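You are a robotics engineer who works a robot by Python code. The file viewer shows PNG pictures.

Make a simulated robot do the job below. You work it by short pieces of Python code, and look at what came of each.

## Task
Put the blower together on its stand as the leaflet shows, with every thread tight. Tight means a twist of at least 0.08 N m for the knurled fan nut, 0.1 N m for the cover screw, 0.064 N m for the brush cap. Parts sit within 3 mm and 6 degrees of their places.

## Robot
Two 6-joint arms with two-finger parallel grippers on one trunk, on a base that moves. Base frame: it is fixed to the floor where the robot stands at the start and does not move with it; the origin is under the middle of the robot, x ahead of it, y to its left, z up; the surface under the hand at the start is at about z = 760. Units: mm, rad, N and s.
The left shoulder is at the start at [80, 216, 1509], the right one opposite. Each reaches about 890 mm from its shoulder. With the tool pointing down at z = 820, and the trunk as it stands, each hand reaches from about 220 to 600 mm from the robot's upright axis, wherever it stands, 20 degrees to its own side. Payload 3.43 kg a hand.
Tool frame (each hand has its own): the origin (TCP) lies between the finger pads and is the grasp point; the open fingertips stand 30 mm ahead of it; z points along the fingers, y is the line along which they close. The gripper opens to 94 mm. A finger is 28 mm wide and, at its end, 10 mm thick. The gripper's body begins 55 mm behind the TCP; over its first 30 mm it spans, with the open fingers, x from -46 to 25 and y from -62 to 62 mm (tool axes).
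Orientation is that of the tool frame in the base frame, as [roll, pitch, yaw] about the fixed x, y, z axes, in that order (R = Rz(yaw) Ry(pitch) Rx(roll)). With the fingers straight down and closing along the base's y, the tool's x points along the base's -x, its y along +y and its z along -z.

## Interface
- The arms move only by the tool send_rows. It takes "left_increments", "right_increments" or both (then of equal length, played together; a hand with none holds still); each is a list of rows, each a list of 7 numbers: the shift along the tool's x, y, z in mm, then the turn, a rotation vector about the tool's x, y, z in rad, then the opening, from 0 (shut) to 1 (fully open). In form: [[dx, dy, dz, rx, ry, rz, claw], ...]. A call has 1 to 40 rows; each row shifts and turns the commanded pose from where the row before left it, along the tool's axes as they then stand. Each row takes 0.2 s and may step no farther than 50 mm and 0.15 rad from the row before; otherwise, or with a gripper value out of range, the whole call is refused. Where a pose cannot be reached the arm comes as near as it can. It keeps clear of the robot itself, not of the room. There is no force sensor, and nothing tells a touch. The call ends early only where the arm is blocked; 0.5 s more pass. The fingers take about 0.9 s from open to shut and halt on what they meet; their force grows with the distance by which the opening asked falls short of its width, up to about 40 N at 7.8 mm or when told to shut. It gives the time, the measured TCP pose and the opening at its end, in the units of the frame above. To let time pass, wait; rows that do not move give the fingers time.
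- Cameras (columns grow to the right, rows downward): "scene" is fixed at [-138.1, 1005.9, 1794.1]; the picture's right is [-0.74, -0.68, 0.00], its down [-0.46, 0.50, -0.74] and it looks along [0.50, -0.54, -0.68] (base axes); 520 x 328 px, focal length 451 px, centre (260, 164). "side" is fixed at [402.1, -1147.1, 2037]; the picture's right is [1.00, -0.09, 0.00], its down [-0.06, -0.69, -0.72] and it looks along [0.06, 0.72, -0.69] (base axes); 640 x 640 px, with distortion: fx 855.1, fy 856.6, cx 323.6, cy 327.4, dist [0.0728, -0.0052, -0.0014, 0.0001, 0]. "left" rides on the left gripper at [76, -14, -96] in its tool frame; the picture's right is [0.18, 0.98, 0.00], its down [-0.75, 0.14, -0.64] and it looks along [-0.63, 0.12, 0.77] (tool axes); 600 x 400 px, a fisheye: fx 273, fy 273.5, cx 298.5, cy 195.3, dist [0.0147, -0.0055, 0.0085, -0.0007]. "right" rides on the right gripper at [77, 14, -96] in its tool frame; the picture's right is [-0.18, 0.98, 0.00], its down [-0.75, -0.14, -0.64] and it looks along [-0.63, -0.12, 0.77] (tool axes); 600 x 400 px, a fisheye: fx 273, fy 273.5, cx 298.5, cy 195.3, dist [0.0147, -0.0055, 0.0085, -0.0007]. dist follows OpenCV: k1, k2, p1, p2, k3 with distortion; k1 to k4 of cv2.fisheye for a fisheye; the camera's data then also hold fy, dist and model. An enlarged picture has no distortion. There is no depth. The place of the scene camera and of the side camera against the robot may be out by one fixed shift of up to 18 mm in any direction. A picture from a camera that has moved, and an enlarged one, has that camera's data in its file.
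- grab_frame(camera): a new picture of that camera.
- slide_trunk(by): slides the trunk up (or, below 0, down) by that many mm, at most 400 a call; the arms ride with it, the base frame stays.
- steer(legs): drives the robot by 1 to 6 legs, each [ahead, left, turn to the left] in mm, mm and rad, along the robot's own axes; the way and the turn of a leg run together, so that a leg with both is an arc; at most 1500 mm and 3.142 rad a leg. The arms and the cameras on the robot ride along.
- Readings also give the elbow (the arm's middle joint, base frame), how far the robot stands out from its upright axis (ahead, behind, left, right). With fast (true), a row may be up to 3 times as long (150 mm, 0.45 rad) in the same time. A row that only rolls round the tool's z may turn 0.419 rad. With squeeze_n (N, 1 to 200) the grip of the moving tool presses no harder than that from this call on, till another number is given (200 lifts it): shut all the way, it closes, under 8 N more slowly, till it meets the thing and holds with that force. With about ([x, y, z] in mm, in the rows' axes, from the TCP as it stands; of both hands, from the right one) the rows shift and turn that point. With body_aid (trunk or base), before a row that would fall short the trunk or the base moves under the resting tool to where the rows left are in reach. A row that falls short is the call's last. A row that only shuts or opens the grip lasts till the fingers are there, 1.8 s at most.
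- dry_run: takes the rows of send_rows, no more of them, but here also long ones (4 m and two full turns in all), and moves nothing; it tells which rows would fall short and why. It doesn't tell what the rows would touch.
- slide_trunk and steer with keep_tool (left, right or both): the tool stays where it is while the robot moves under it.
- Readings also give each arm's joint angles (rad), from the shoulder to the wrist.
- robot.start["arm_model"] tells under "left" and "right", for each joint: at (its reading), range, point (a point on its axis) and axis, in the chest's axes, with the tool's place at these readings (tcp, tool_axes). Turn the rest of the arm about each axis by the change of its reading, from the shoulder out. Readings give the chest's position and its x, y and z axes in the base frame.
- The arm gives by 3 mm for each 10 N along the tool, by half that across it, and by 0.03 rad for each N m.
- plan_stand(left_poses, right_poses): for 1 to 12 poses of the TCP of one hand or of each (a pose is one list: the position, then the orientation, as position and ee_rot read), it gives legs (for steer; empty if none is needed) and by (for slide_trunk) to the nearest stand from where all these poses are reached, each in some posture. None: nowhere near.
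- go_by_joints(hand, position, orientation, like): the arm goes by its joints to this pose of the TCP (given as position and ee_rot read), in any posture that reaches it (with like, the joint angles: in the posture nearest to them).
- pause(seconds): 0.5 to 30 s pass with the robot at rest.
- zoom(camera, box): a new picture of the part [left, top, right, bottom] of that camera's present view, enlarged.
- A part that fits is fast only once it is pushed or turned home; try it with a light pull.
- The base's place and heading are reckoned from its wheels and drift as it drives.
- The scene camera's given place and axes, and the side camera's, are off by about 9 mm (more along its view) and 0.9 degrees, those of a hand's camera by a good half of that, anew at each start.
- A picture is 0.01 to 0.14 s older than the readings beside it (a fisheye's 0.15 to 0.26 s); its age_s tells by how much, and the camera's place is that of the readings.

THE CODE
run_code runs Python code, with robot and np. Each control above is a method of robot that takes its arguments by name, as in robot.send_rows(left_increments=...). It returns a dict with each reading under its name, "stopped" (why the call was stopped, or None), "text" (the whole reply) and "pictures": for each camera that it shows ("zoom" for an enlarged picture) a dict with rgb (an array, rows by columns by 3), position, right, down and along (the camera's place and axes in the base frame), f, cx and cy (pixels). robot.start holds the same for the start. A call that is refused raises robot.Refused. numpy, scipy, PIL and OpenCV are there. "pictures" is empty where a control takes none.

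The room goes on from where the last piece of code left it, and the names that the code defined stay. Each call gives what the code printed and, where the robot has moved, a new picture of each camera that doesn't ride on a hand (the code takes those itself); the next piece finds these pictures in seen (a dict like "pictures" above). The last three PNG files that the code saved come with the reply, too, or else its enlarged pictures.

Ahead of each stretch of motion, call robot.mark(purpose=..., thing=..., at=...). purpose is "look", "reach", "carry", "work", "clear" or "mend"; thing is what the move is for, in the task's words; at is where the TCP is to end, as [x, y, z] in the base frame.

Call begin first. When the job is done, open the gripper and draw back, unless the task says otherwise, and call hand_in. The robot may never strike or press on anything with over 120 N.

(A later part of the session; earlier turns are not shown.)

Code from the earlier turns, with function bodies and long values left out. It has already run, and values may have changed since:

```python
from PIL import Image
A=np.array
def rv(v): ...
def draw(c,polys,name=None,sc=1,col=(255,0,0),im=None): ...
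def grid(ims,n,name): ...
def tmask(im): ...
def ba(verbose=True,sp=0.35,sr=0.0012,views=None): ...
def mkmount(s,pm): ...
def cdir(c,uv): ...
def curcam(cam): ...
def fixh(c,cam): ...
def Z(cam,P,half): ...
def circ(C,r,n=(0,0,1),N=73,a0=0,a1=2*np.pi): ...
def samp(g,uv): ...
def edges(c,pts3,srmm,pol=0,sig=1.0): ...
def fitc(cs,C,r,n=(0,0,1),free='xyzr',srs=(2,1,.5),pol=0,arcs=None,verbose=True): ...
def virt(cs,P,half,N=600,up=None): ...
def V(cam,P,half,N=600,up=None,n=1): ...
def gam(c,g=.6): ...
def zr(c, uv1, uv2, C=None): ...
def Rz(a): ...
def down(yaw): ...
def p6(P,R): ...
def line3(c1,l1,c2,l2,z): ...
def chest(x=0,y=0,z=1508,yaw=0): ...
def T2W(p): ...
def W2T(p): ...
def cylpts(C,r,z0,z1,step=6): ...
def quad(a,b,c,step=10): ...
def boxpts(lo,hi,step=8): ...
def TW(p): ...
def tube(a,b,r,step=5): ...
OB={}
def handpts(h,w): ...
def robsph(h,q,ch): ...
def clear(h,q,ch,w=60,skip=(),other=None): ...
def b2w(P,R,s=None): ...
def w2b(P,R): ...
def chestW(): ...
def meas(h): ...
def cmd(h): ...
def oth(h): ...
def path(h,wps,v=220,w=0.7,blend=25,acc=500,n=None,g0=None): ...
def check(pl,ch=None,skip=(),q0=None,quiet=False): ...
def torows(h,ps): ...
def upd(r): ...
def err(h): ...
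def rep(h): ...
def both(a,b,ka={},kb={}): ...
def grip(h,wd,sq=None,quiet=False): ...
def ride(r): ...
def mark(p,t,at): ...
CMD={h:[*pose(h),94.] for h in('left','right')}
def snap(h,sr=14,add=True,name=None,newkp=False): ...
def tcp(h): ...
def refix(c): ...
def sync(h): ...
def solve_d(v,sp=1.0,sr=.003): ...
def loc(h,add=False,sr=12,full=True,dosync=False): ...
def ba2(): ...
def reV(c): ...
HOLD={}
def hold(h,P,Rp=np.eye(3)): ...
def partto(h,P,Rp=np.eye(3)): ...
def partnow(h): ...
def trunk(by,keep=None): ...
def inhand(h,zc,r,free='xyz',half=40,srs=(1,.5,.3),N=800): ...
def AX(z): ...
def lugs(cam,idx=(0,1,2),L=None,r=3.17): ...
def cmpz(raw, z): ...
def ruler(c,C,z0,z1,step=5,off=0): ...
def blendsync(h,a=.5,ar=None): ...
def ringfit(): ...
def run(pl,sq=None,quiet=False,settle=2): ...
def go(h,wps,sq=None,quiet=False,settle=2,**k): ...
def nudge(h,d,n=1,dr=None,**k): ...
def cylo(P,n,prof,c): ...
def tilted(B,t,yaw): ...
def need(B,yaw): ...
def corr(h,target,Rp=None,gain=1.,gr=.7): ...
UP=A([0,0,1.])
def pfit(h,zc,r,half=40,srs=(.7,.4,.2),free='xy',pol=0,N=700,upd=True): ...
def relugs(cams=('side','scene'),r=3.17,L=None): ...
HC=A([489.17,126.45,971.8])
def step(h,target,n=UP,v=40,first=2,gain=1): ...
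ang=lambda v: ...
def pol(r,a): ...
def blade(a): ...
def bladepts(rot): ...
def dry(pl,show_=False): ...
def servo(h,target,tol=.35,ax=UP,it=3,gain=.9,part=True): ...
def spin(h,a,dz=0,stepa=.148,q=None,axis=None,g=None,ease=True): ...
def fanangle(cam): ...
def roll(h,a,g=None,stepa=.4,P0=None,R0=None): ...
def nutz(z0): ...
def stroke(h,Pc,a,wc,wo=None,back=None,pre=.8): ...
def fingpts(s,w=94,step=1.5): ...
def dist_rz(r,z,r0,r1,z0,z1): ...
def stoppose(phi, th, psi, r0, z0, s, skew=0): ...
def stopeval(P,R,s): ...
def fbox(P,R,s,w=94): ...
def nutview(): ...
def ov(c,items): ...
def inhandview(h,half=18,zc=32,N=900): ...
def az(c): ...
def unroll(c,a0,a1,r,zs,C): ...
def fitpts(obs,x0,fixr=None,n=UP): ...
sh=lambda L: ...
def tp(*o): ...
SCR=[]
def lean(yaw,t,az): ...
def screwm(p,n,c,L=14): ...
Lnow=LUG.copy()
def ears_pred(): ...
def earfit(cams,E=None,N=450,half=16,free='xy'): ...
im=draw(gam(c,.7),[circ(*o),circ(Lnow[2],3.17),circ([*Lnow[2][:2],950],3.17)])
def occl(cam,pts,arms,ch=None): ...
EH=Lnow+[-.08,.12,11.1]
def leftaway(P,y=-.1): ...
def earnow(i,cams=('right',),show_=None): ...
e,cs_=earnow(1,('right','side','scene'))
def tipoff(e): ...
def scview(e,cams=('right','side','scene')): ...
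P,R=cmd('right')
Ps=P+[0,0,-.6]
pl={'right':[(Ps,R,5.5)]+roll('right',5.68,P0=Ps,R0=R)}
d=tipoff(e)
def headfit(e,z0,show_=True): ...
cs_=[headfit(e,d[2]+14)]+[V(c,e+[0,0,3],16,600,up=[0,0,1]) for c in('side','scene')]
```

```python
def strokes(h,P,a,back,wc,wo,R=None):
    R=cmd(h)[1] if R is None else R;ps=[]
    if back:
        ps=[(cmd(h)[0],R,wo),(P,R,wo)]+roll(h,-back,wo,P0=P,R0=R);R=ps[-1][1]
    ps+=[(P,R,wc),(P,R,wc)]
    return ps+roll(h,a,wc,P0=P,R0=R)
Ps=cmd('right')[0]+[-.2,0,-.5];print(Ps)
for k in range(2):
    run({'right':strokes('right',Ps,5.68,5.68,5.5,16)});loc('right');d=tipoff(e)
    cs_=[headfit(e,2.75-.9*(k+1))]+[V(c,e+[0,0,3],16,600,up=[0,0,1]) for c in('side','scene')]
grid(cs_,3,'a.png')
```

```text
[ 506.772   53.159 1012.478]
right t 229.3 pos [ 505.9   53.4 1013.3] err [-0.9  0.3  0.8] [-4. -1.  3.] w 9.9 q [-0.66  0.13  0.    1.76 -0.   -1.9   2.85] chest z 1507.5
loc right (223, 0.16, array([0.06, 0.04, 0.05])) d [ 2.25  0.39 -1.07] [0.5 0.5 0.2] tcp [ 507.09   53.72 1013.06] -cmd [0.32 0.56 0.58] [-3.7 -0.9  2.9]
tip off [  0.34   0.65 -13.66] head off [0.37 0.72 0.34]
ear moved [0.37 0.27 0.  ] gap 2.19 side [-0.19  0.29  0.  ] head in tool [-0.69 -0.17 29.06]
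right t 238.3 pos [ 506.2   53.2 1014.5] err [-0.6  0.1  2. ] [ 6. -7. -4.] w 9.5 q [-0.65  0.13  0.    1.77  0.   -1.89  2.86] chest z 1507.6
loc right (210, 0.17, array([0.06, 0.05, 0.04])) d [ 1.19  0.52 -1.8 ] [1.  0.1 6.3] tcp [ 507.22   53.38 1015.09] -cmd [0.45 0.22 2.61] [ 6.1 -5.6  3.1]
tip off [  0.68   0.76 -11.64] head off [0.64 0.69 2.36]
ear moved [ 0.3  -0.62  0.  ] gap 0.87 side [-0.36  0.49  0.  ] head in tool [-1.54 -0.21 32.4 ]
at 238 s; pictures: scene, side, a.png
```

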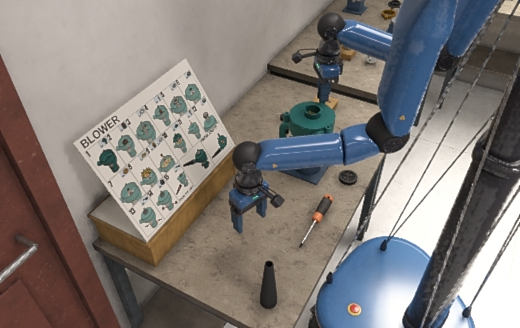

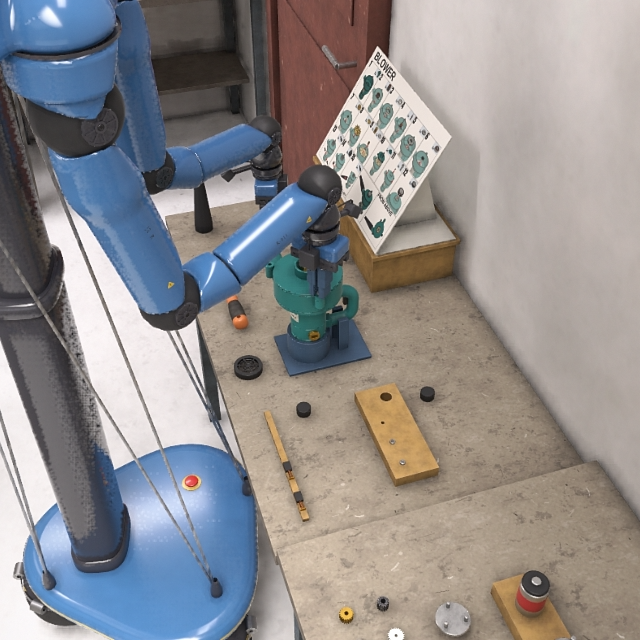

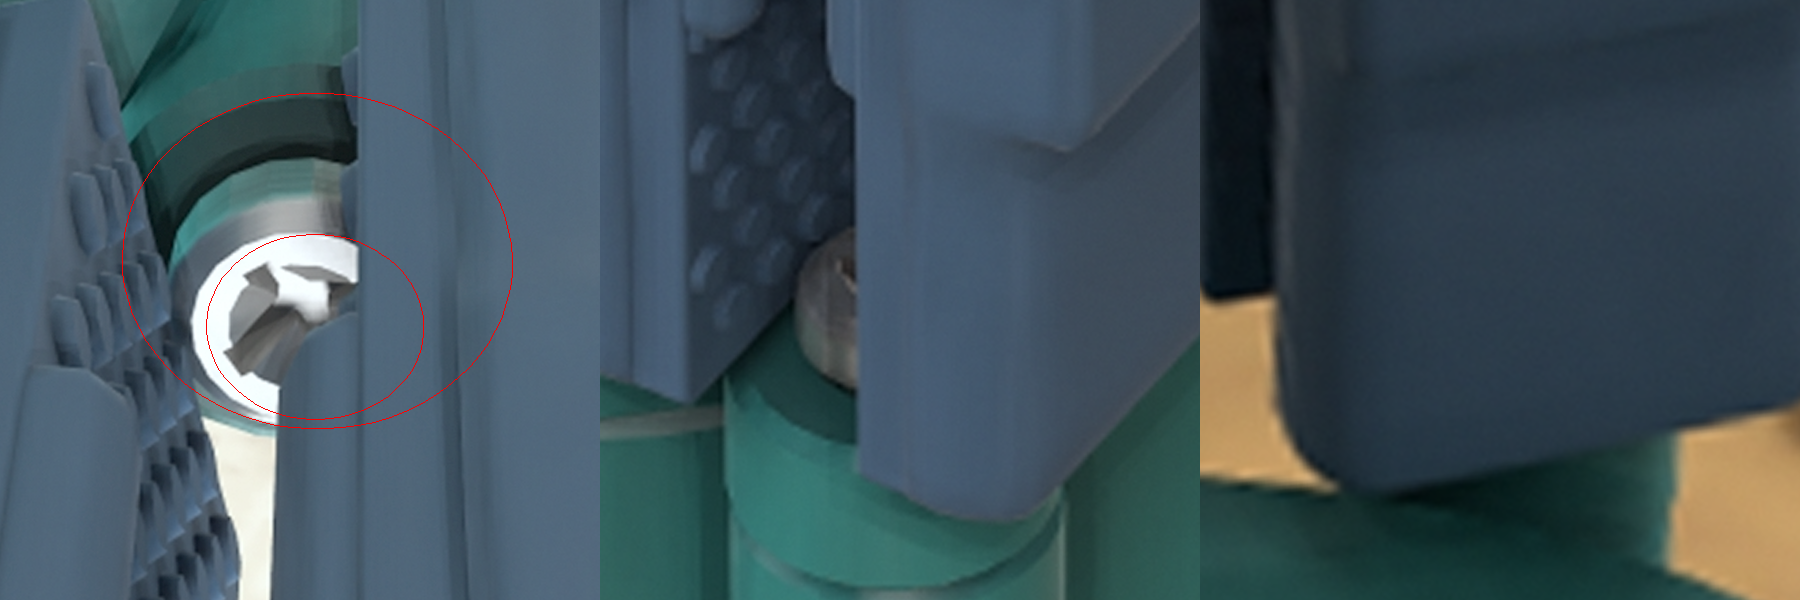

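```python
def windback(h,P,back,wo):
    R=cmd(h)[1];return [(cmd(h)[0],R,wo),(P,R,wo)]+roll(h,-back,wo,P0=P,R0=R)
run({'right':windback('right',Ps,5.68,16)});loc('right')
def head3(e,z0):
    cs_=[V(c,e+[0,0,3],12,600,up=None if c=='right' else [0,0,1]) for c in('right','side','scene')]
    oe=fitc(cs_[:1],e,7.95,free='xy',srs=(1,.5,.25),verbose=False)
    oh=fitc(cs_[:1],oe[0]+[0,0,z0+4],4.3,free='z',srs=(.8,.4,.2),verbose=False)
    p,R=tcp('right');print('ear moved',(oe[0]-e).round(2),'gap',round(oh[0][2]-e[2]-4,2),'tcp-ear',(p-oe[0]-[0,0,31.2]).round(2))
    grid([draw(gam(c,.8),[circ(*oe),circ(*oh)]) for c in cs_],3,'a.png');return oe[0],oh[0][2]-e[2]-4
e2,gap=head3(e,.9)
```

```text
right t 243.3 pos [ 506.3   54.5 1016.1] err [-0.5  1.4  3.6] [-1. -1.  1.] w 16.2 q [-0.65  0.14  0.    1.76  0.   -1.9  -2.83] chest z 1507.6
loc right (267, 0.07, array([0.04, 0.04, 0.02])) d [1.68 1.15 0.34] [ 1.  -1.8  0.1] tcp [ 507.19   53.91 1015.17] -cmd [0.42 0.75 2.69] [-0.4 -3.4  2.1]
ear moved [-0.21 -0.64  0.  ] gap 1.42 tcp-ear [1.08 1.95 2.16]
at 243 s; pictures: scene, side, a.png
```

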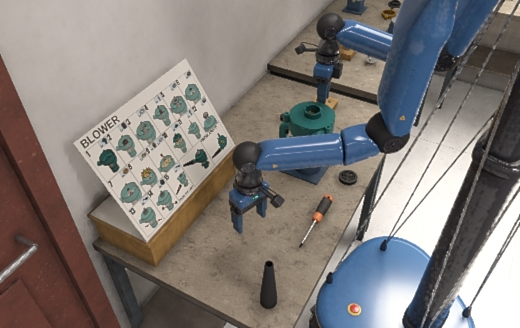

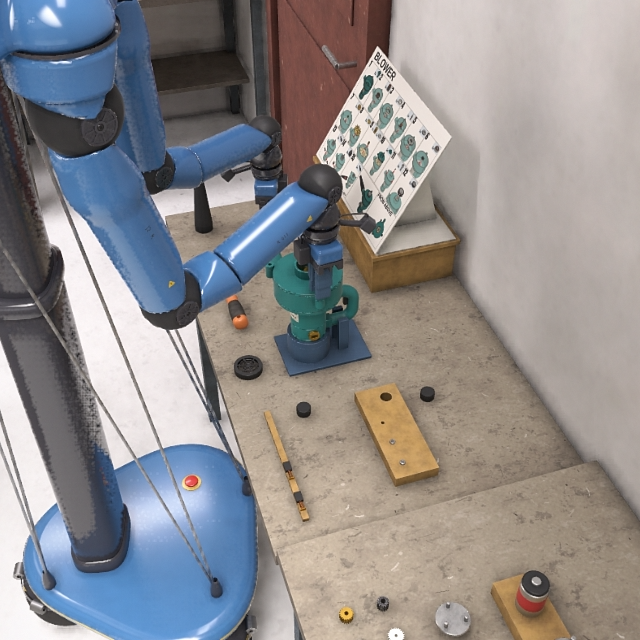

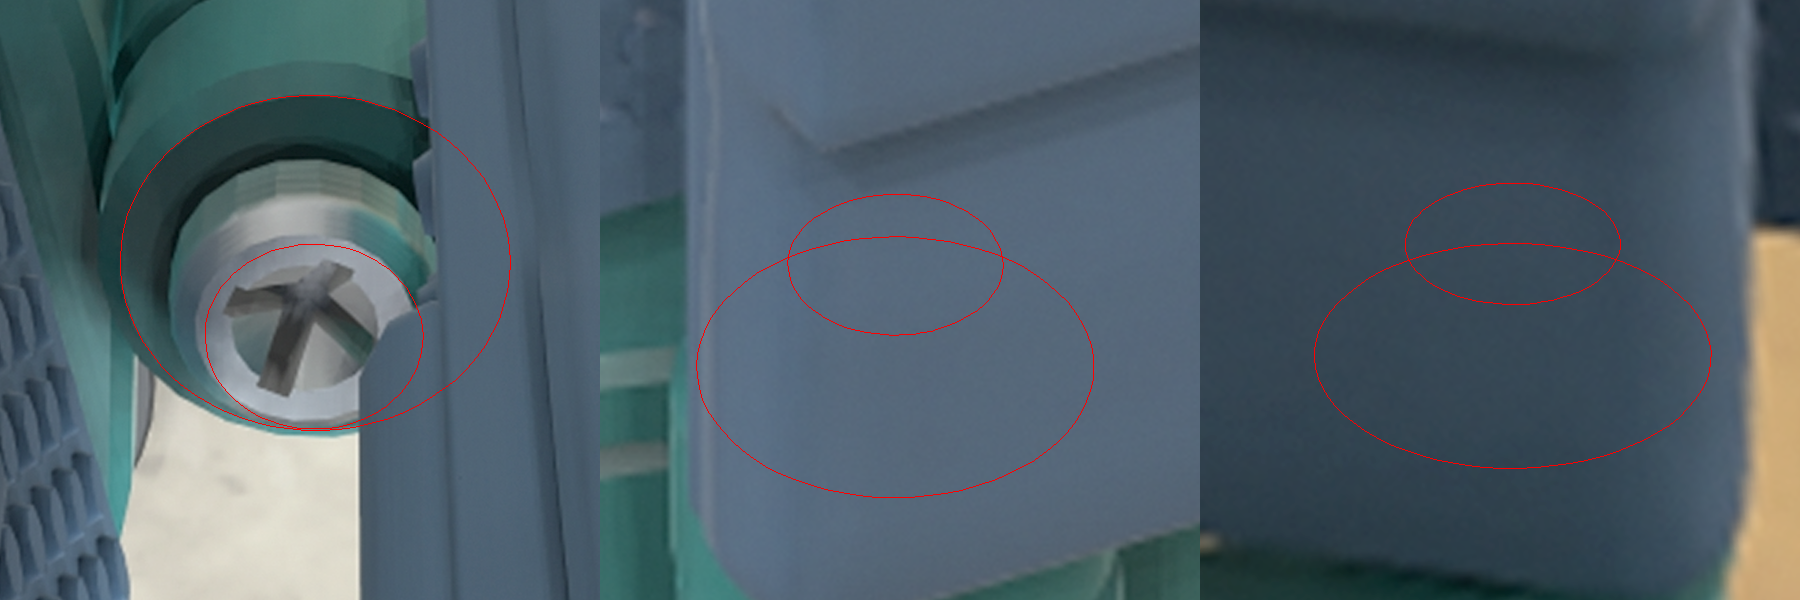

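```python
def earlug(i,cams,N=600):
    ims=[];cs_=[V(c,EH[i]-[0,0,13],22,N,up=[0,0,1]) for c in cams]
    oe=fitc(cs_,EH[i]-[0,0,1.1],3.34,free='xy',srs=(1,.5,.25),pol=1,verbose=False);print(i,cams,'ear-Lnow',(oe[0]-Lnow[i])[:2].round(2))
    for c in cs_:
        d=c['position']-EH[i];s_=np.cross(UP,d);s_/=np.linalg.norm(s_);g=c['rgb'].astype(np.float32).mean(2)
        ims.append(draw(gam(c,.8),[circ(*oe)]+cylo(Lnow[i],UP,[(-18,-8,9),(4,9,9)],c)))
    return ims
ims=earlug(0,('scene',))+earlug(0,('side',))+earlug(2,('scene',))+earlug(2,('side',))+earlug(0,('right',))+earlug(1,('side',))
grid(ims,3,'a.png')
```

```text
0 ('scene',) ear-Lnow [-0.06 -0.64]
0 ('side',) ear-Lnow [-0.08  0.12]
2 ('scene',) ear-Lnow [-0.19 -0.32]
2 ('side',) ear-Lnow [-0.13 -0.69]
0 ('right',) ear-Lnow [-0.01 -0.76]
1 ('side',) ear-Lnow [-0.01  0.09]
at 243 s; pictures: a.png
```

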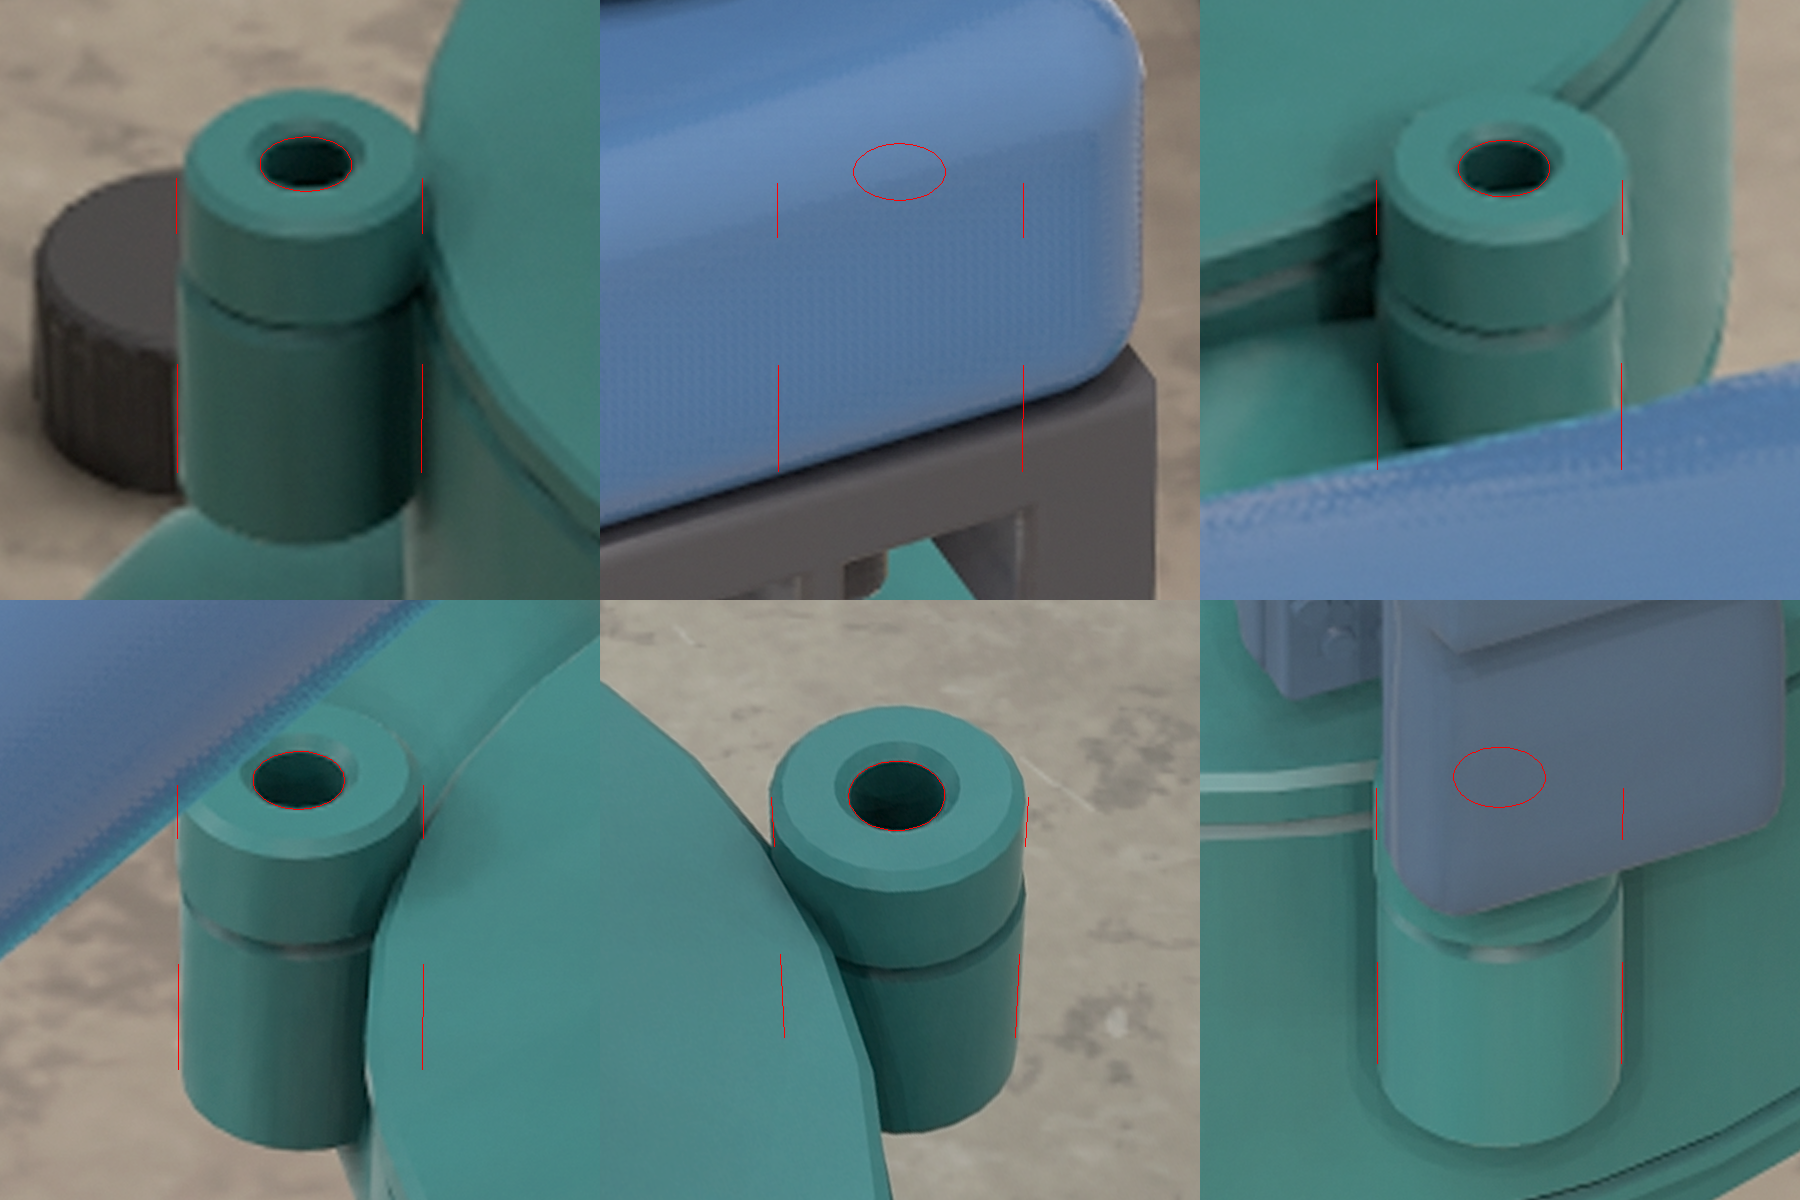

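```python
OB['housing']=np.vstack([OB['housing'],cylpts(HC,26,977,995,3),cylpts(HC,45,977,977.1,4)]+[cylpts(e_,8,972,982,3) for e_ in EH]);OB.pop('shaft',None)
def toscrew(k,yaw):
    P,R=cmd('right');S=SCR[k]
    mark('reach','cover screw',[S[0],S[1],814])
    out=P+[0,0,14];mid=out+(A([S[0],S[1],0])-out*[1,1,0])*.45+[0,0,-25]
    pl={'right':path('right',[(out,None,None),(mid,None,None),([S[0],S[1],860],down(yaw),18),([S[0],S[1],821],None,None)],v=230,blend=14)}
    check(pl);run(pl);loc('right')
    c=V('right',S+[0,0,2],14,600);o=fitc([c],S+[0,0,4],4.3,free='xy',srs=(.7,.4,.2));print('screw',(o[0]-S).round(2));SCR[k][:2]=(o[0][:2]+S[:2])/2
    return draw(c,[circ(*o)])
im=toscrew(1,2.9);im.save('a.png')
```

```text
right rows 10 ikerr (14.1, 3) margin (0.0, 6) dq 0.2 q [-0.09  0.35  0.    0.84  0.   -1.19 -2.81] {'housing': (8, 1), 'block': (9, 9), 'table': (31, 9)}
Traceback (most recent call last):
  File "code151", line 10, in <module>
    im=toscrew(1,2.9);im.save('a.png')
  File "code151", line 7, in toscrew
    check(pl);run(pl);loc('right')
              ~~~^^^^
RuntimeError: dry run: right hand would fall short: row 4 (row 4: joint 6 at its end (1 is at the shoulder); short by 35.0 mm and 0.017 rad; another posture of the arm reaches the last pose; with body_aid the robot looks for a place from which the rows are in reach)
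at 243 s; pictures: scene, side
```

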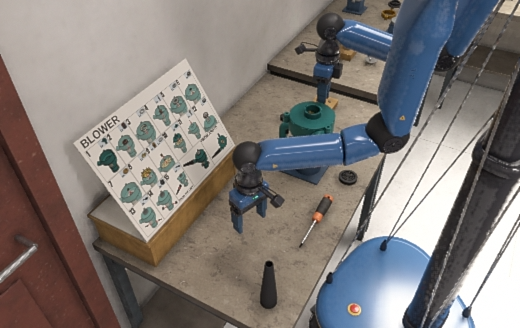

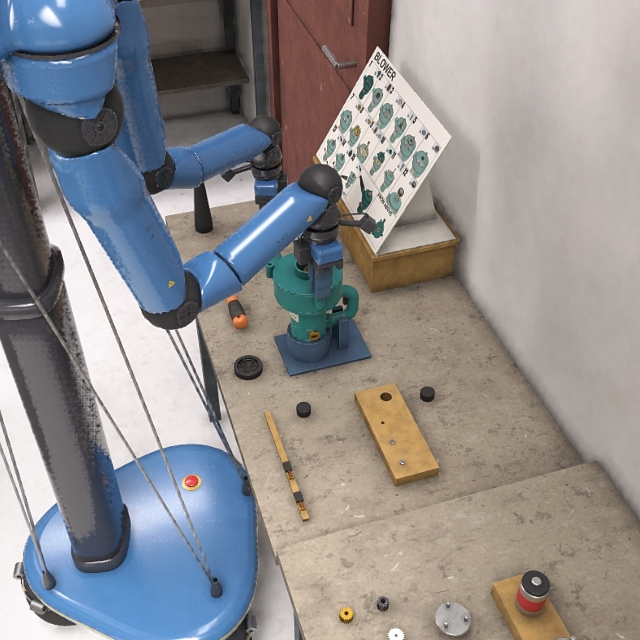

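```python
def yawq(P,q7):
    S=chestW()[0]+chestW()[1]@[80,-216,0];return np.arctan2(P[1]-S[1],P[0]-S[0])-q7
def dq(P,q7): return down(yawq(P,q7))
def toscrew(k,q7=-2.8,via=()):
    P,R=cmd('right');S=SCR[k]
    mark('reach','cover screw',[S[0],S[1],814])
    out=P+[0,0,20];wp=[(out,None,None)]+[(A(v,float),dq(v,q7),None) for v in via]
    mid=A([560,-35,1005.]);wp+=[(mid,dq(mid,q7),None),([S[0],S[1],860],dq(S,q7),18),([S[0],S[1],821],None,None)]
    pl={'right':path('right',wp,v=230,blend=10)};print([(p-P).round(0).tolist() for p,r,g in pl['right'][:3]])
    check(pl);run(pl);loc('right')
    c=V('right',S+[0,0,2],14,600);o=fitc([c],S+[0,0,4],4.3,free='xy',srs=(.7,.4,.2));print('screw',(o[0]-S).round(2));SCR[k][:2]=(o[0][:2]+S[:2])/2
    return draw(c,[circ(*o)])
im=toscrew(1);im.save('a.png')
```

```text
[[-0.0, 0.0, 9.0], [7.0, -12.0, 16.0], [27.0, -45.0, 6.0]]
right rows 11 ikerr (0.0, 10) margin (0.07, 5) dq 0.19 q [-0.09  0.35  0.    0.84  0.   -1.19 -2.8 ] {'housing': (9, 0), 'block': (9, 10), 'table': (31, 10)}
right t 246.3 pos [ 629.  -148.4  820.7] err [ 1.4  0.2 -0.3] [ 9. -2. -3.] w 18.0 q [-0.09  0.35  0.    0.83  0.01 -1.18 -2.8 ] chest z 1507.6
loc right (159, 0.16, array([0.03, 0.02, 0.02])) d [ 1.21 -0.45  0.28] [-1.6 -1.  -0.6] tcp [ 628.98 -148.34  820.65] -cmd [ 1.36  0.25 -0.35] [ 7.1 -4.1 -3.6]
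C [ 627.63 -148.68  787.  ] r 4.3 tilt  res 0.023 inl 121 / 121
screw [ 0.01 -0.09  4.  ]
at 246 s; pictures: scene, side, a.png
```

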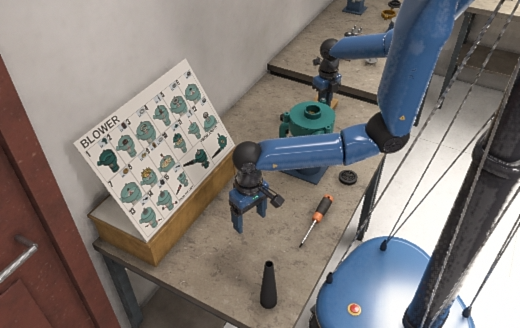

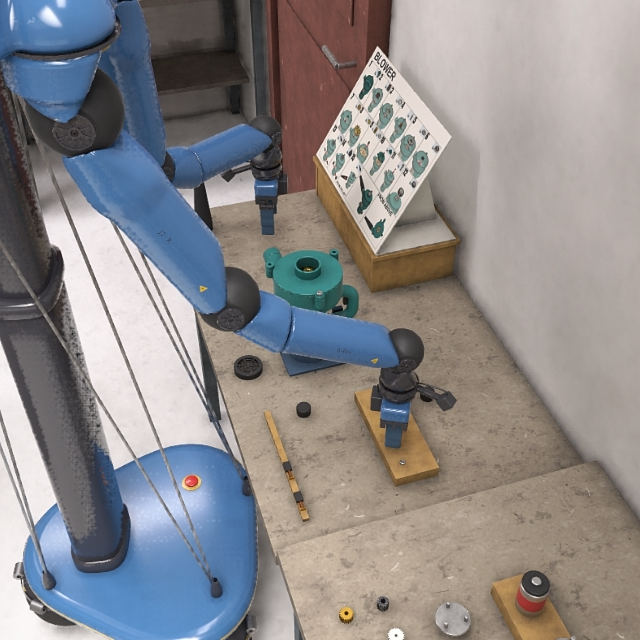

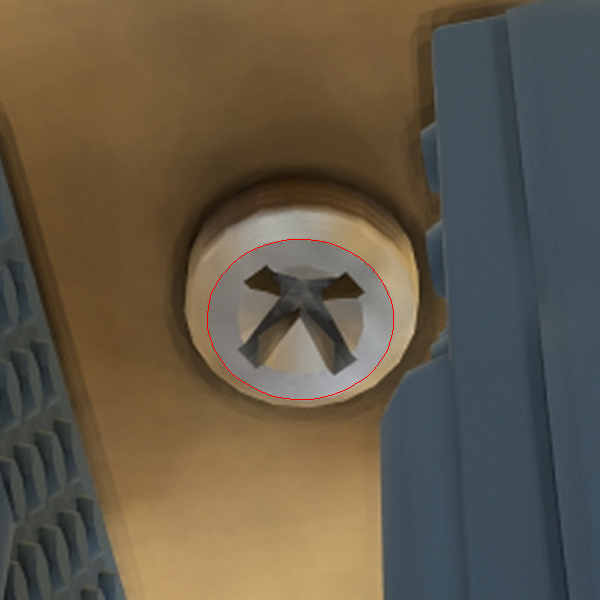

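```python
def tipnow(h,d=31.2):
    p,R=tcp(h);return p+R[:,2]*d
def tipto(h,T,ax=-UP,d=31.2,gr=.7,gain=1.,w=None,v=30,first=2):
    HOLD['_']=HOLD.get(h);HOLD[h]=(A([0,0,d]),np.eye(3))
    P1,R1=corr(h,T,ax,gr=gr);HOLD[h]=HOLD['_'];P0=cmd(h)[0];a=A(ax,float);da=((P1-P0)@a)*a;P1=P0+da+gain*(P1-P0-da)
    L=np.linalg.norm(da)
    return path(h,[(P1-da+da/max(L,1e-6)*min(first,L),R1,w),(P1,None,None)],v=v,blend=1)
S=SCR[1];run({'right':tipto('right',S+[0,0,-.2],gain=.9,w=17)});loc('right');print('tip-screw',(tipnow('right')-S).round(2))
V('right',S,14,400);Image.fromarray(V('right',S,14,400)['rgb']).save('a.png')
```

```text
right t 247.5 pos [ 627.7 -148.9  815.7] err [ 1.4 -0.   1.4] [-0. -1. -4.] w 17.4 q [-0.09  0.36  0.    0.8  -0.   -1.16 -2.79] chest z 1507.6
loc right (145, 0.15, array([0.04, 0.03, 0.02])) d [ 0.44 -0.72  0.17] [ 0.2 -1.6  1.6] tcp [ 627.16 -148.44  815.3 ] -cmd [0.79 0.47 0.95] [-1.2 -3.9 -4.4]
tip-screw [-0.43  0.    1.1 ]
at 248 s; pictures: scene, side, a.png
```

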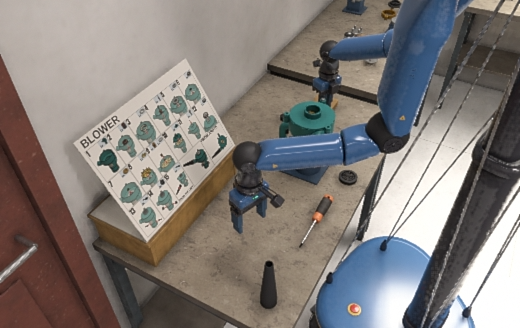

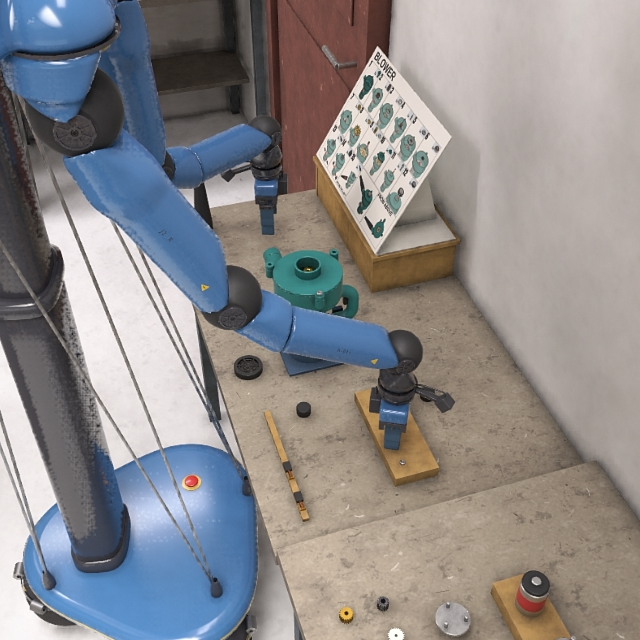

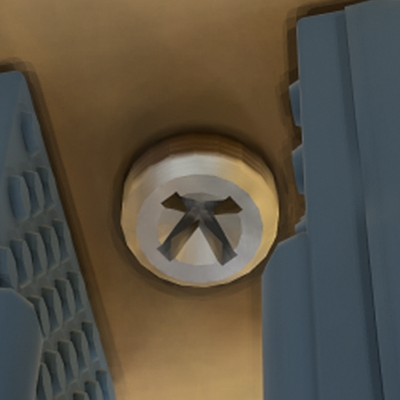

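```python
def closescrew(k,dz):
    S=SCR[k];P,R=cmd('right');d=S-tipnow('right');P=P+[d[0]*.8,d[1]*.8,dz]
    run({'right':[(P,R,17),(P,R,17),(P,R,12),(P,R,5.5),(P,R,5.5)]});loc('right');print('tip-screw',(tipnow('right')-S).round(2))
    cr=V('right',S+[0,0,2],12,600);o=fitc([cr],S+[0,0,4],4.3,free='xy',srs=(.7,.4,.2))
    hold('right',[*o[0][:2],783.]);draw(cr,[circ(*o)]).save('a.png')
closescrew(1,-1.5)
```

```text
right t 249.5 pos [ 627.5 -149.6  814.1] err [ 0.8 -0.7  1.3] [-0. -1. -4.] w 9.6 q [-0.09  0.36  0.    0.79 -0.   -1.16 -2.79] chest z 1507.6
loc right (159, 0.14, array([0.03, 0.03, 0.02])) d [ 0.56 -1.46  0.15] [-1. -1.  1.] tcp [ 627.2  -149.08  814.39] -cmd [ 0.49 -0.16  1.54] [-1.1 -3.8 -4.6]
tip-screw [-0.39 -0.63  0.19]
C [ 627.86 -148.59  787.  ] r 4.3 tilt  res 0.066 inl 67 / 121
hold right [ 0.44 -0.81 31.38] [ 0.002  0.006 -1.   ]
at 250 s; pictures: scene, side, a.png
```

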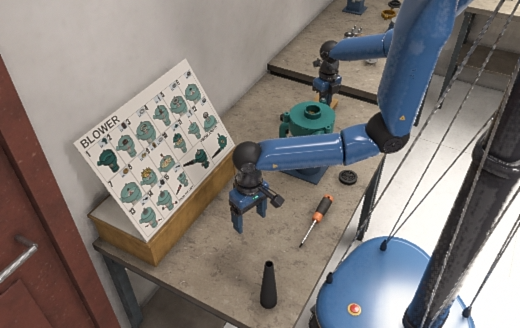

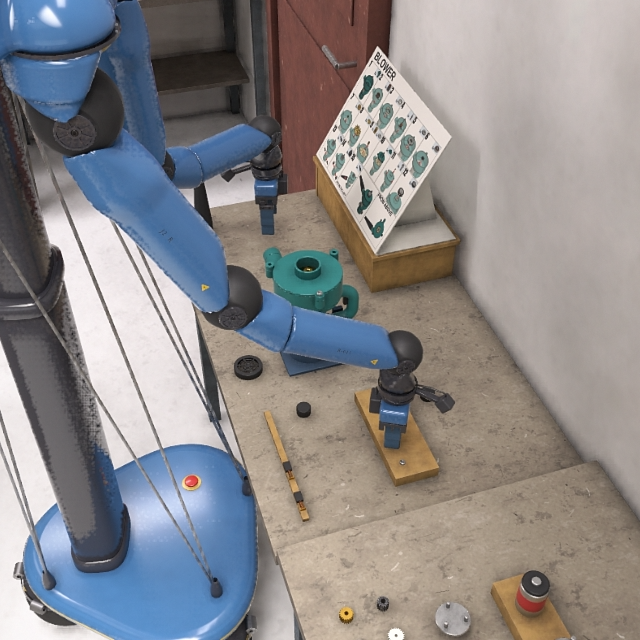

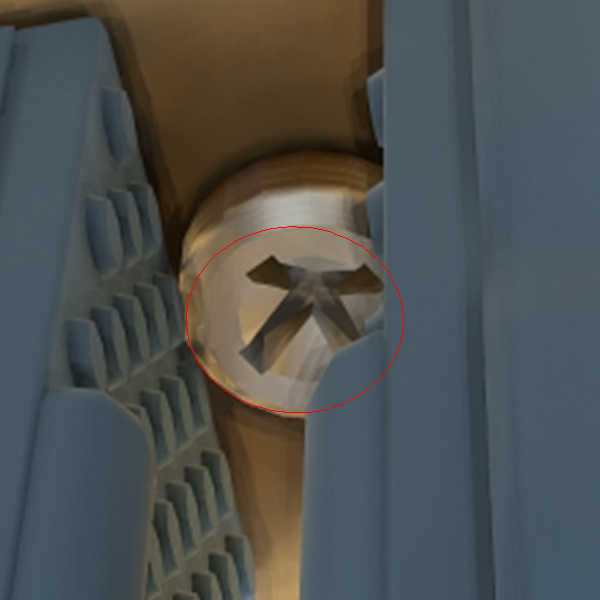

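```python
q,Q=HOLD['right'];HOLD['right']=(A([q[0],-.12,q[2]]),Q)
def carryscrew(i,via,q7=-2.82):
    blendsync('right',.5,.5);P,R=cmd('right');e=EH[i]
    mark('carry','cover screw',e+[0,0,35])
    R1=dq(e,q7);Q=HOLD['right'][1];n=R1@Q[:,2];R1=rv(np.cross(n,UP)*.5)@R1;P1=e+[0,0,20]-R1@HOLD['right'][0]
    up=path('right',[(P+[0,0,18],None,None)],v=45,blend=1)
    sv=CMD['right'];CMD['right']=[*w2b(*up[-1][:2]),sv[2]]
    rest=path('right',[(P+[0,0,50],None,None)]+[(A(v,float),dq(v,q7),None) for v in via]+[(P1+[0,0,2],R1,None),(P1,None,None)],v=220,blend=20);CMD['right']=sv
    pl={'right':up+rest};check(pl);print('lowest tip near the cover',min(p[2]-45.5 for p,r,g in rest if np.linalg.norm((p-HC)[:2])<100).round(1))
    run(pl);loc('right')
    e,cs_=earnow(i,('right',));EH[i]=e;tipoff(e)
    p,R=partnow('right');cs_+=[V(c,e+[0,0,5],16,600,up=[0,0,1]) for c in('side','scene')]
    grid([draw(gam(c,.8),screwm(p,R[:,2],c)+[circ(e,7.95),circ(e,4.37)]) for c in cs_],3,'a.png');return e
e=carryscrew(0,[[600,10,1000],[580,110,1036]])
```

```text
right rows 15 ikerr (0.0, 14) margin (0.16, 5) dq 0.14 q [-0.8   0.45  0.    1.36 -0.   -1.81 -2.82] {'housing': (21, 14), 'block': (7, 0), 'table': (29, 0)}
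lowest tip near the cover 987.8
right t 253.1 pos [ 543.9  176.8 1035.4] err [-0.1 -1.5  2.1] [ 7. -2.  3.] w 9.6 q [-0.8   0.45  0.    1.38  0.   -1.82 -2.82] chest z 1507.6
loc right (433, 0.09, array([0.04, 0.03, 0.01])) d [2.36 0.64 0.32] [-1.5 -1.4  2.6] tcp [ 543.94  178.46 1034.88] -cmd [-0.02  0.12  1.58] [ 7.5 -2.7  3.8]
ear 0 [ 0.19 -0.72  0.  ]
tip off [-0.12  1.22  7.58] head off [-0.13  1.08 21.58]
at 253 s; pictures: scene, side, a.png
```

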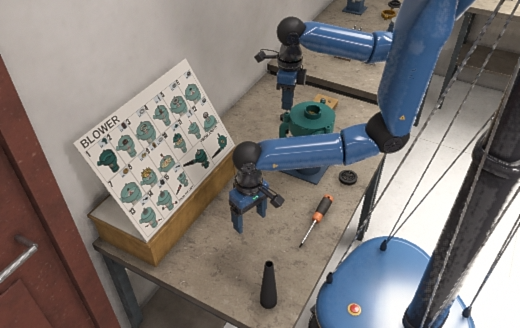

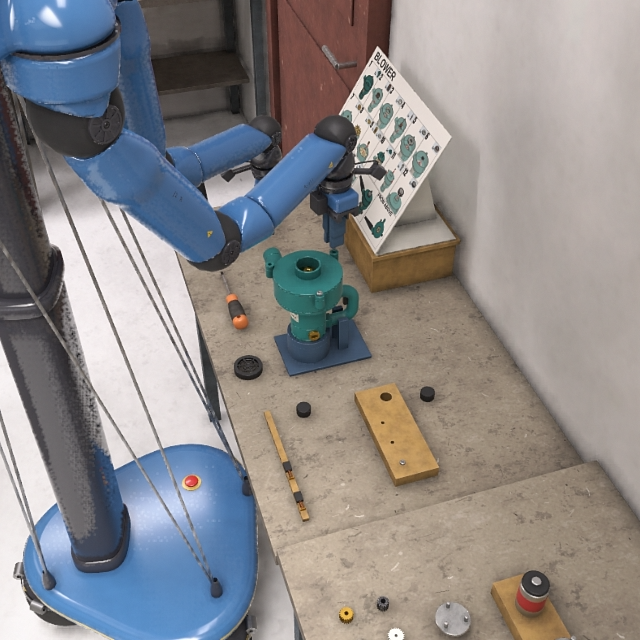

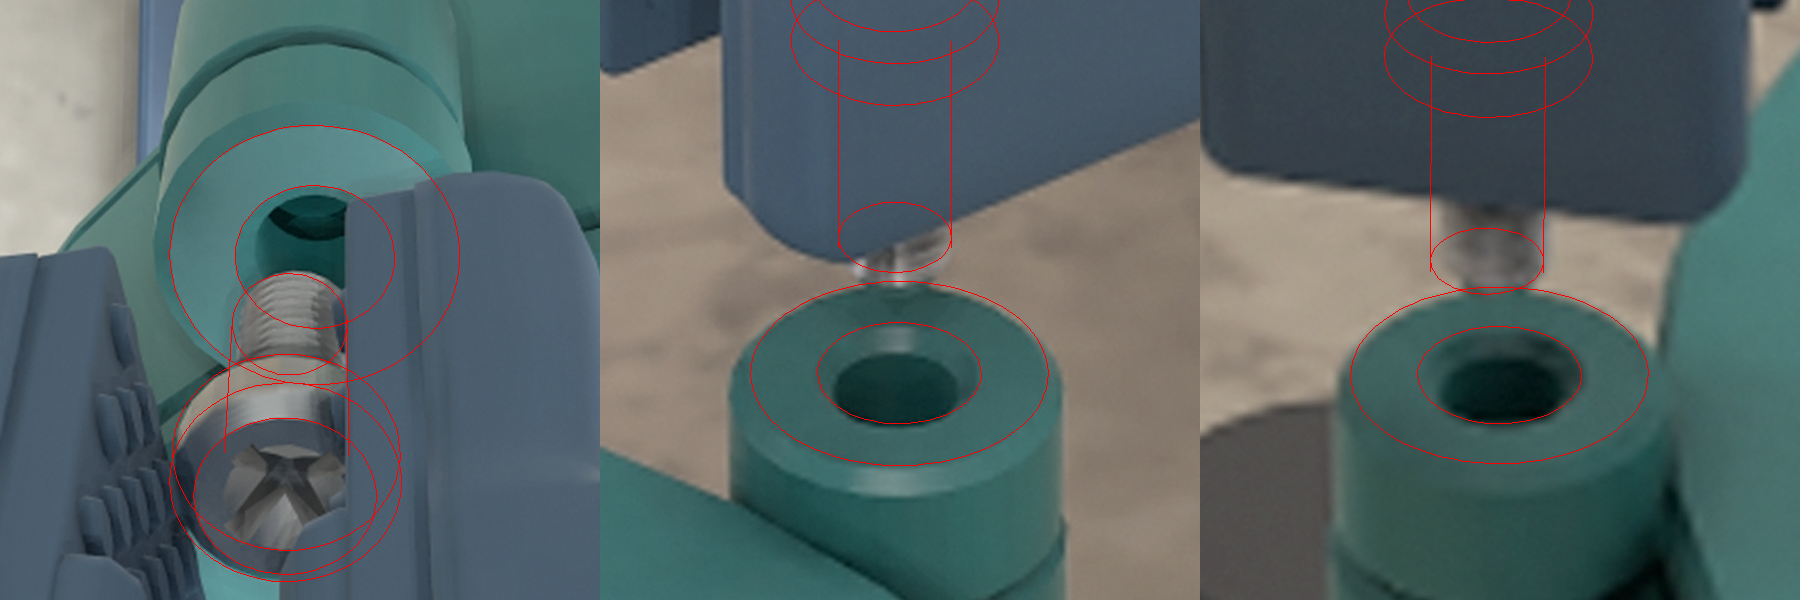

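```python
p,R=partnow('right');hold('right',p+[.15,-.2,0],R)
tg_=e+[0,.2,0]
d=tipoff(tg_);P,R=cmd('right');P=P-[d[0]*.7,d[1]*.7,0]
run({'right':[(P-[0,0,z],R,5.5) for z in(1.5,4.5,d[2]-1.2)]});loc('right');d=tipoff(tg_);cs_=scview(e)
```

```text
hold right [ 0.48  0.13 31.38] [ 0.002  0.006 -1.   ]
tip off [0.03 0.82 7.58] head off [ 0.02  0.68 21.58]
right t 254.2 pos [ 542.5  176.2 1029.3] err [-1.5 -1.6  2.4] [ 7. -2.  3.] w 9.6 q [-0.8   0.44  0.    1.36  0.   -1.8  -2.83] chest z 1507.6
loc right (403, 0.08, array([0.04, 0.03, 0.01])) d [1.17 0.39 0.46] [-1.2 -0.2 -0.3] tcp [ 543.89  176.8  1028.53] -cmd [-0.05 -0.97  1.61] [ 7.  -1.6  2.7]
tip off [-0.07 -0.87  1.23] head off [-0.06 -0.99 15.23]
at 254 s; pictures: scene, side, a.png
```

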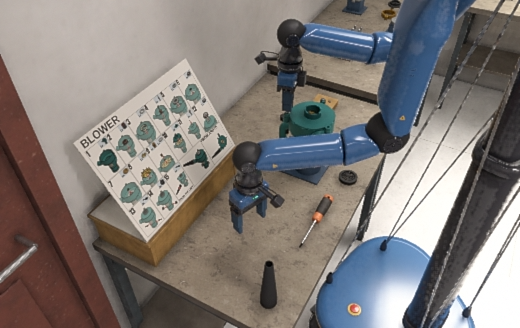

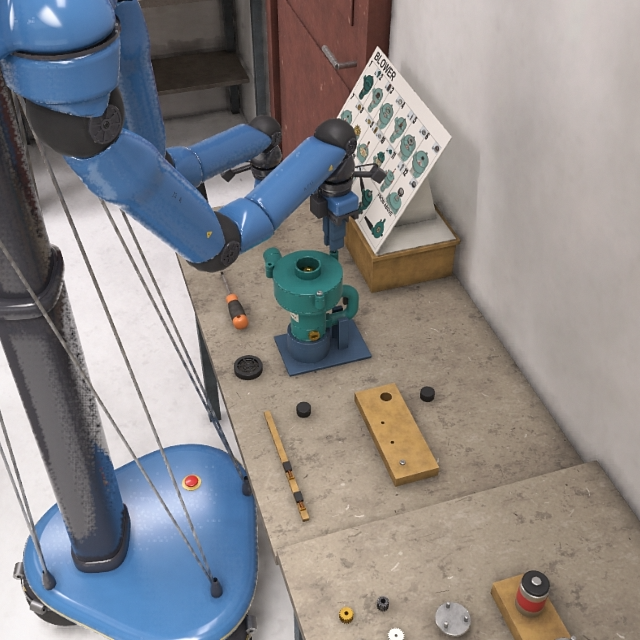

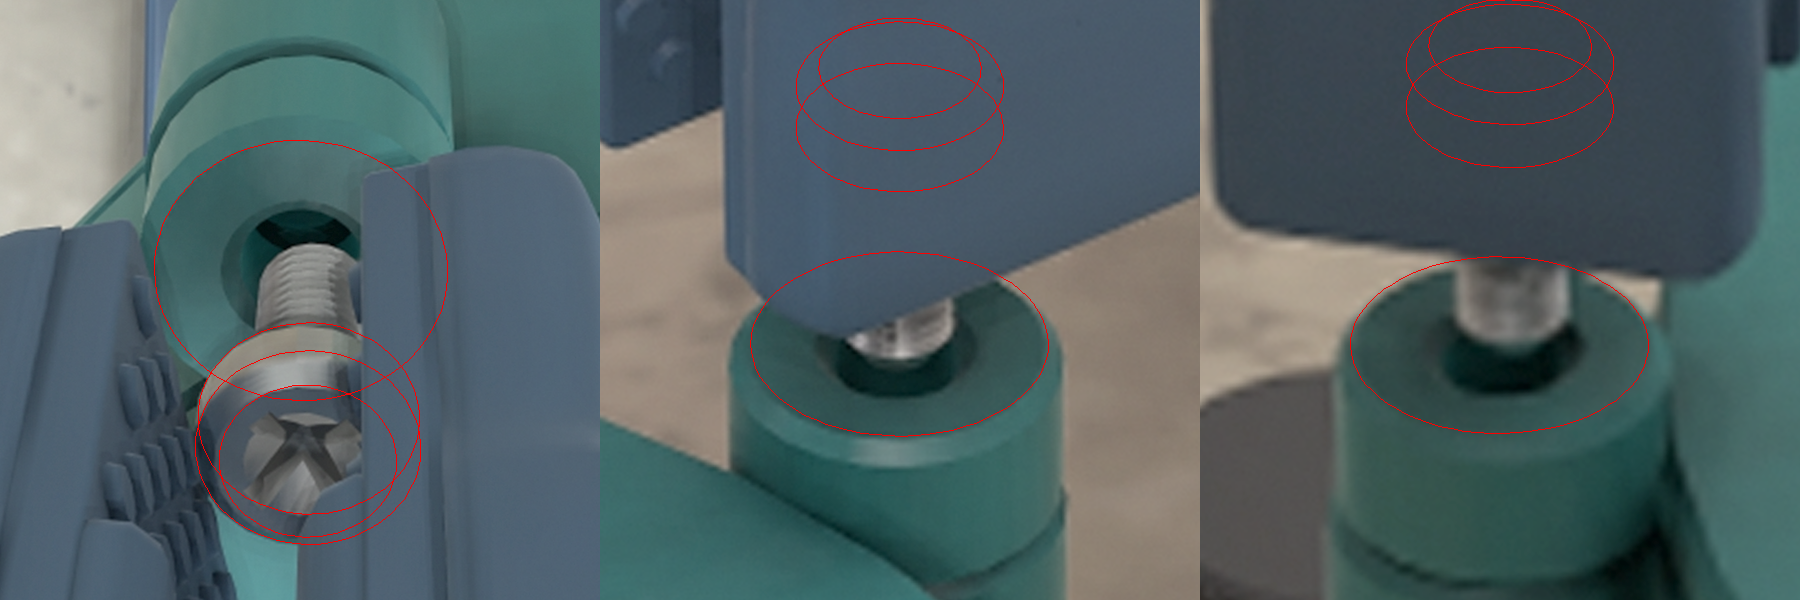

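```python
P,R=cmd('right');P=P-[d[0],d[1]*.9,0]
run({'right':[(P,R,5.5)]+[(P-[0,0,z],R,5.5) for z in(1.5,3.5,6.2)]});loc('right');d=tipoff(tg_);cs_=scview(e)
```

```text
right t 255.5 pos [ 544.9  178.9 1022.2] err [0.9 0.4 1.5] [ 7. -2.  3.] w 9.6 q [-0.8   0.45  0.    1.34  0.   -1.78 -2.82] chest z 1507.6
loc right (413, 0.08, array([0.04, 0.03, 0.01])) d [ 1.    0.31 -0.75] [ 0.6 -0.2  0.5] tcp [ 544.6   178.59 1022.77] -cmd [0.59 0.05 2.05] [ 8.  -2.6  2.7]
tip off [ 0.68  0.97 -4.53] head off [0.68 0.83 9.47]
at 256 s; pictures: scene, side, a.png
```

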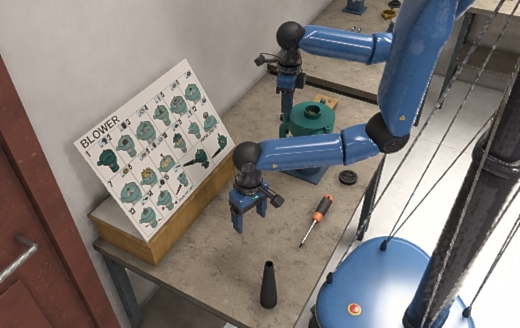

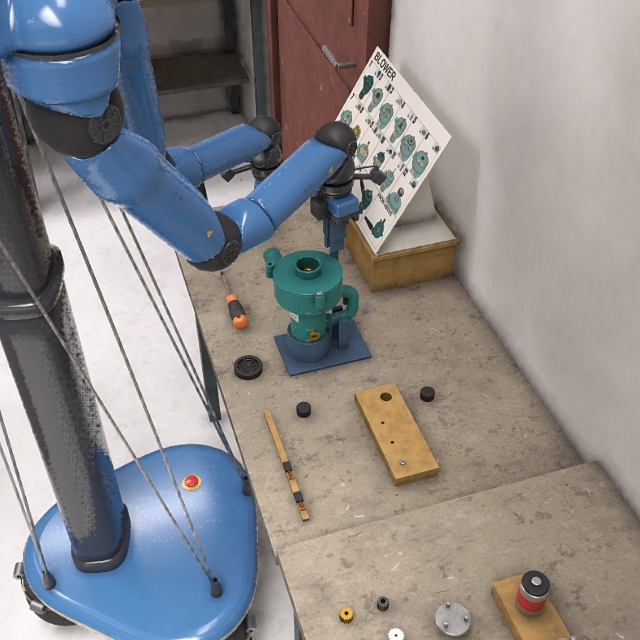

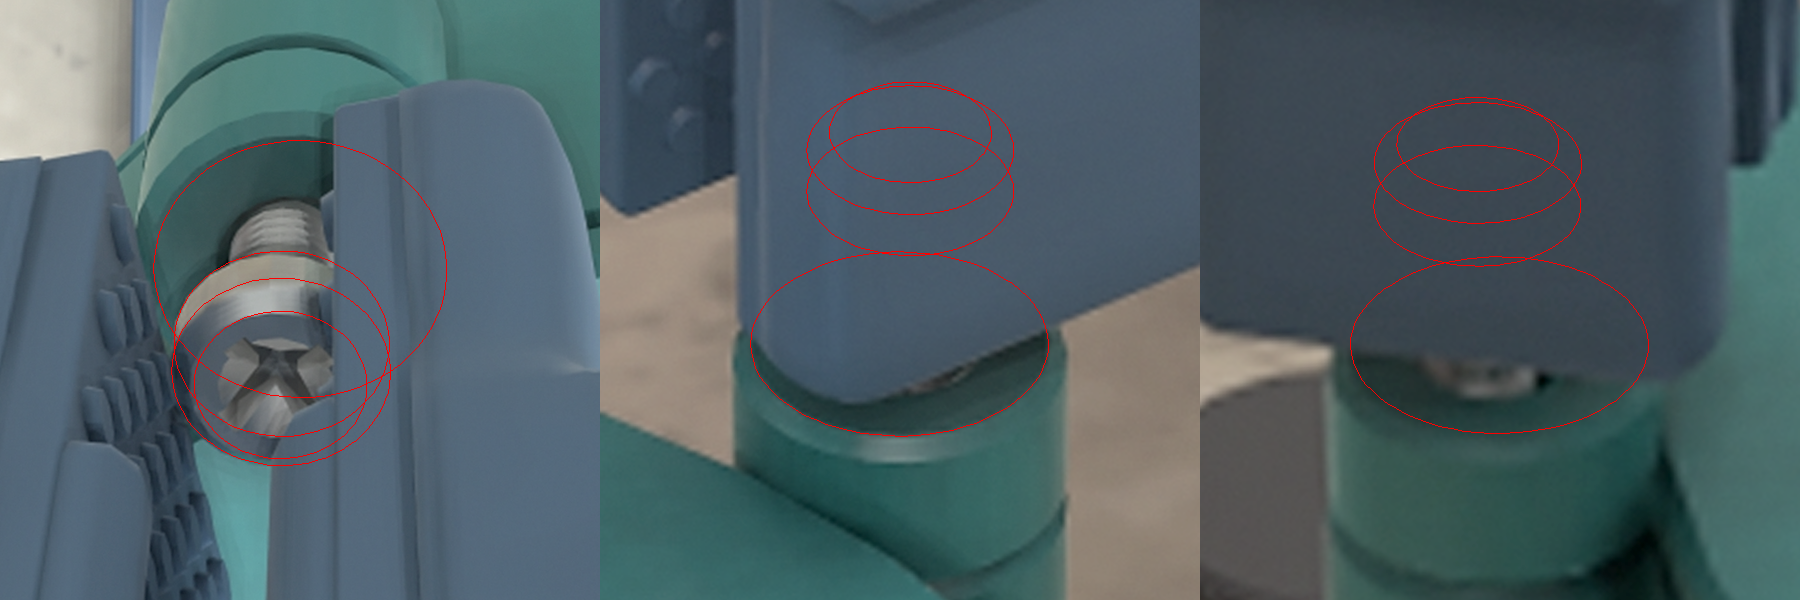

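```python
P,R=cmd('right');P=P+[-.35,-.3,0]
run({'right':[(P-[0,0,z],R,5.5) for z in(1.5,3.5,5.7,7.1)]});loc('right');d=tipoff(tg_);cs_=scview(e)
```

```text
right t 256.8 pos [ 543.   179.1 1017.1] err [-0.7  0.9  3.5] [ 7. -4.  3.] w 9.6 q [-0.8   0.44  0.    1.32  0.   -1.76 -2.82] chest z 1508.3
loc right (405, 0.08, array([0.04, 0.03, 0.01])) d [0.81 1.09 0.55] [-0.8  1.5  1. ] tcp [ 543.77  178.46 1016.93] -cmd [0.11 0.22 3.31] [ 7.  -2.8  2.5]
tip off [ -0.14   0.8  -10.37] head off [-0.15  0.67  3.63]
at 257 s; pictures: scene, side, a.png
```

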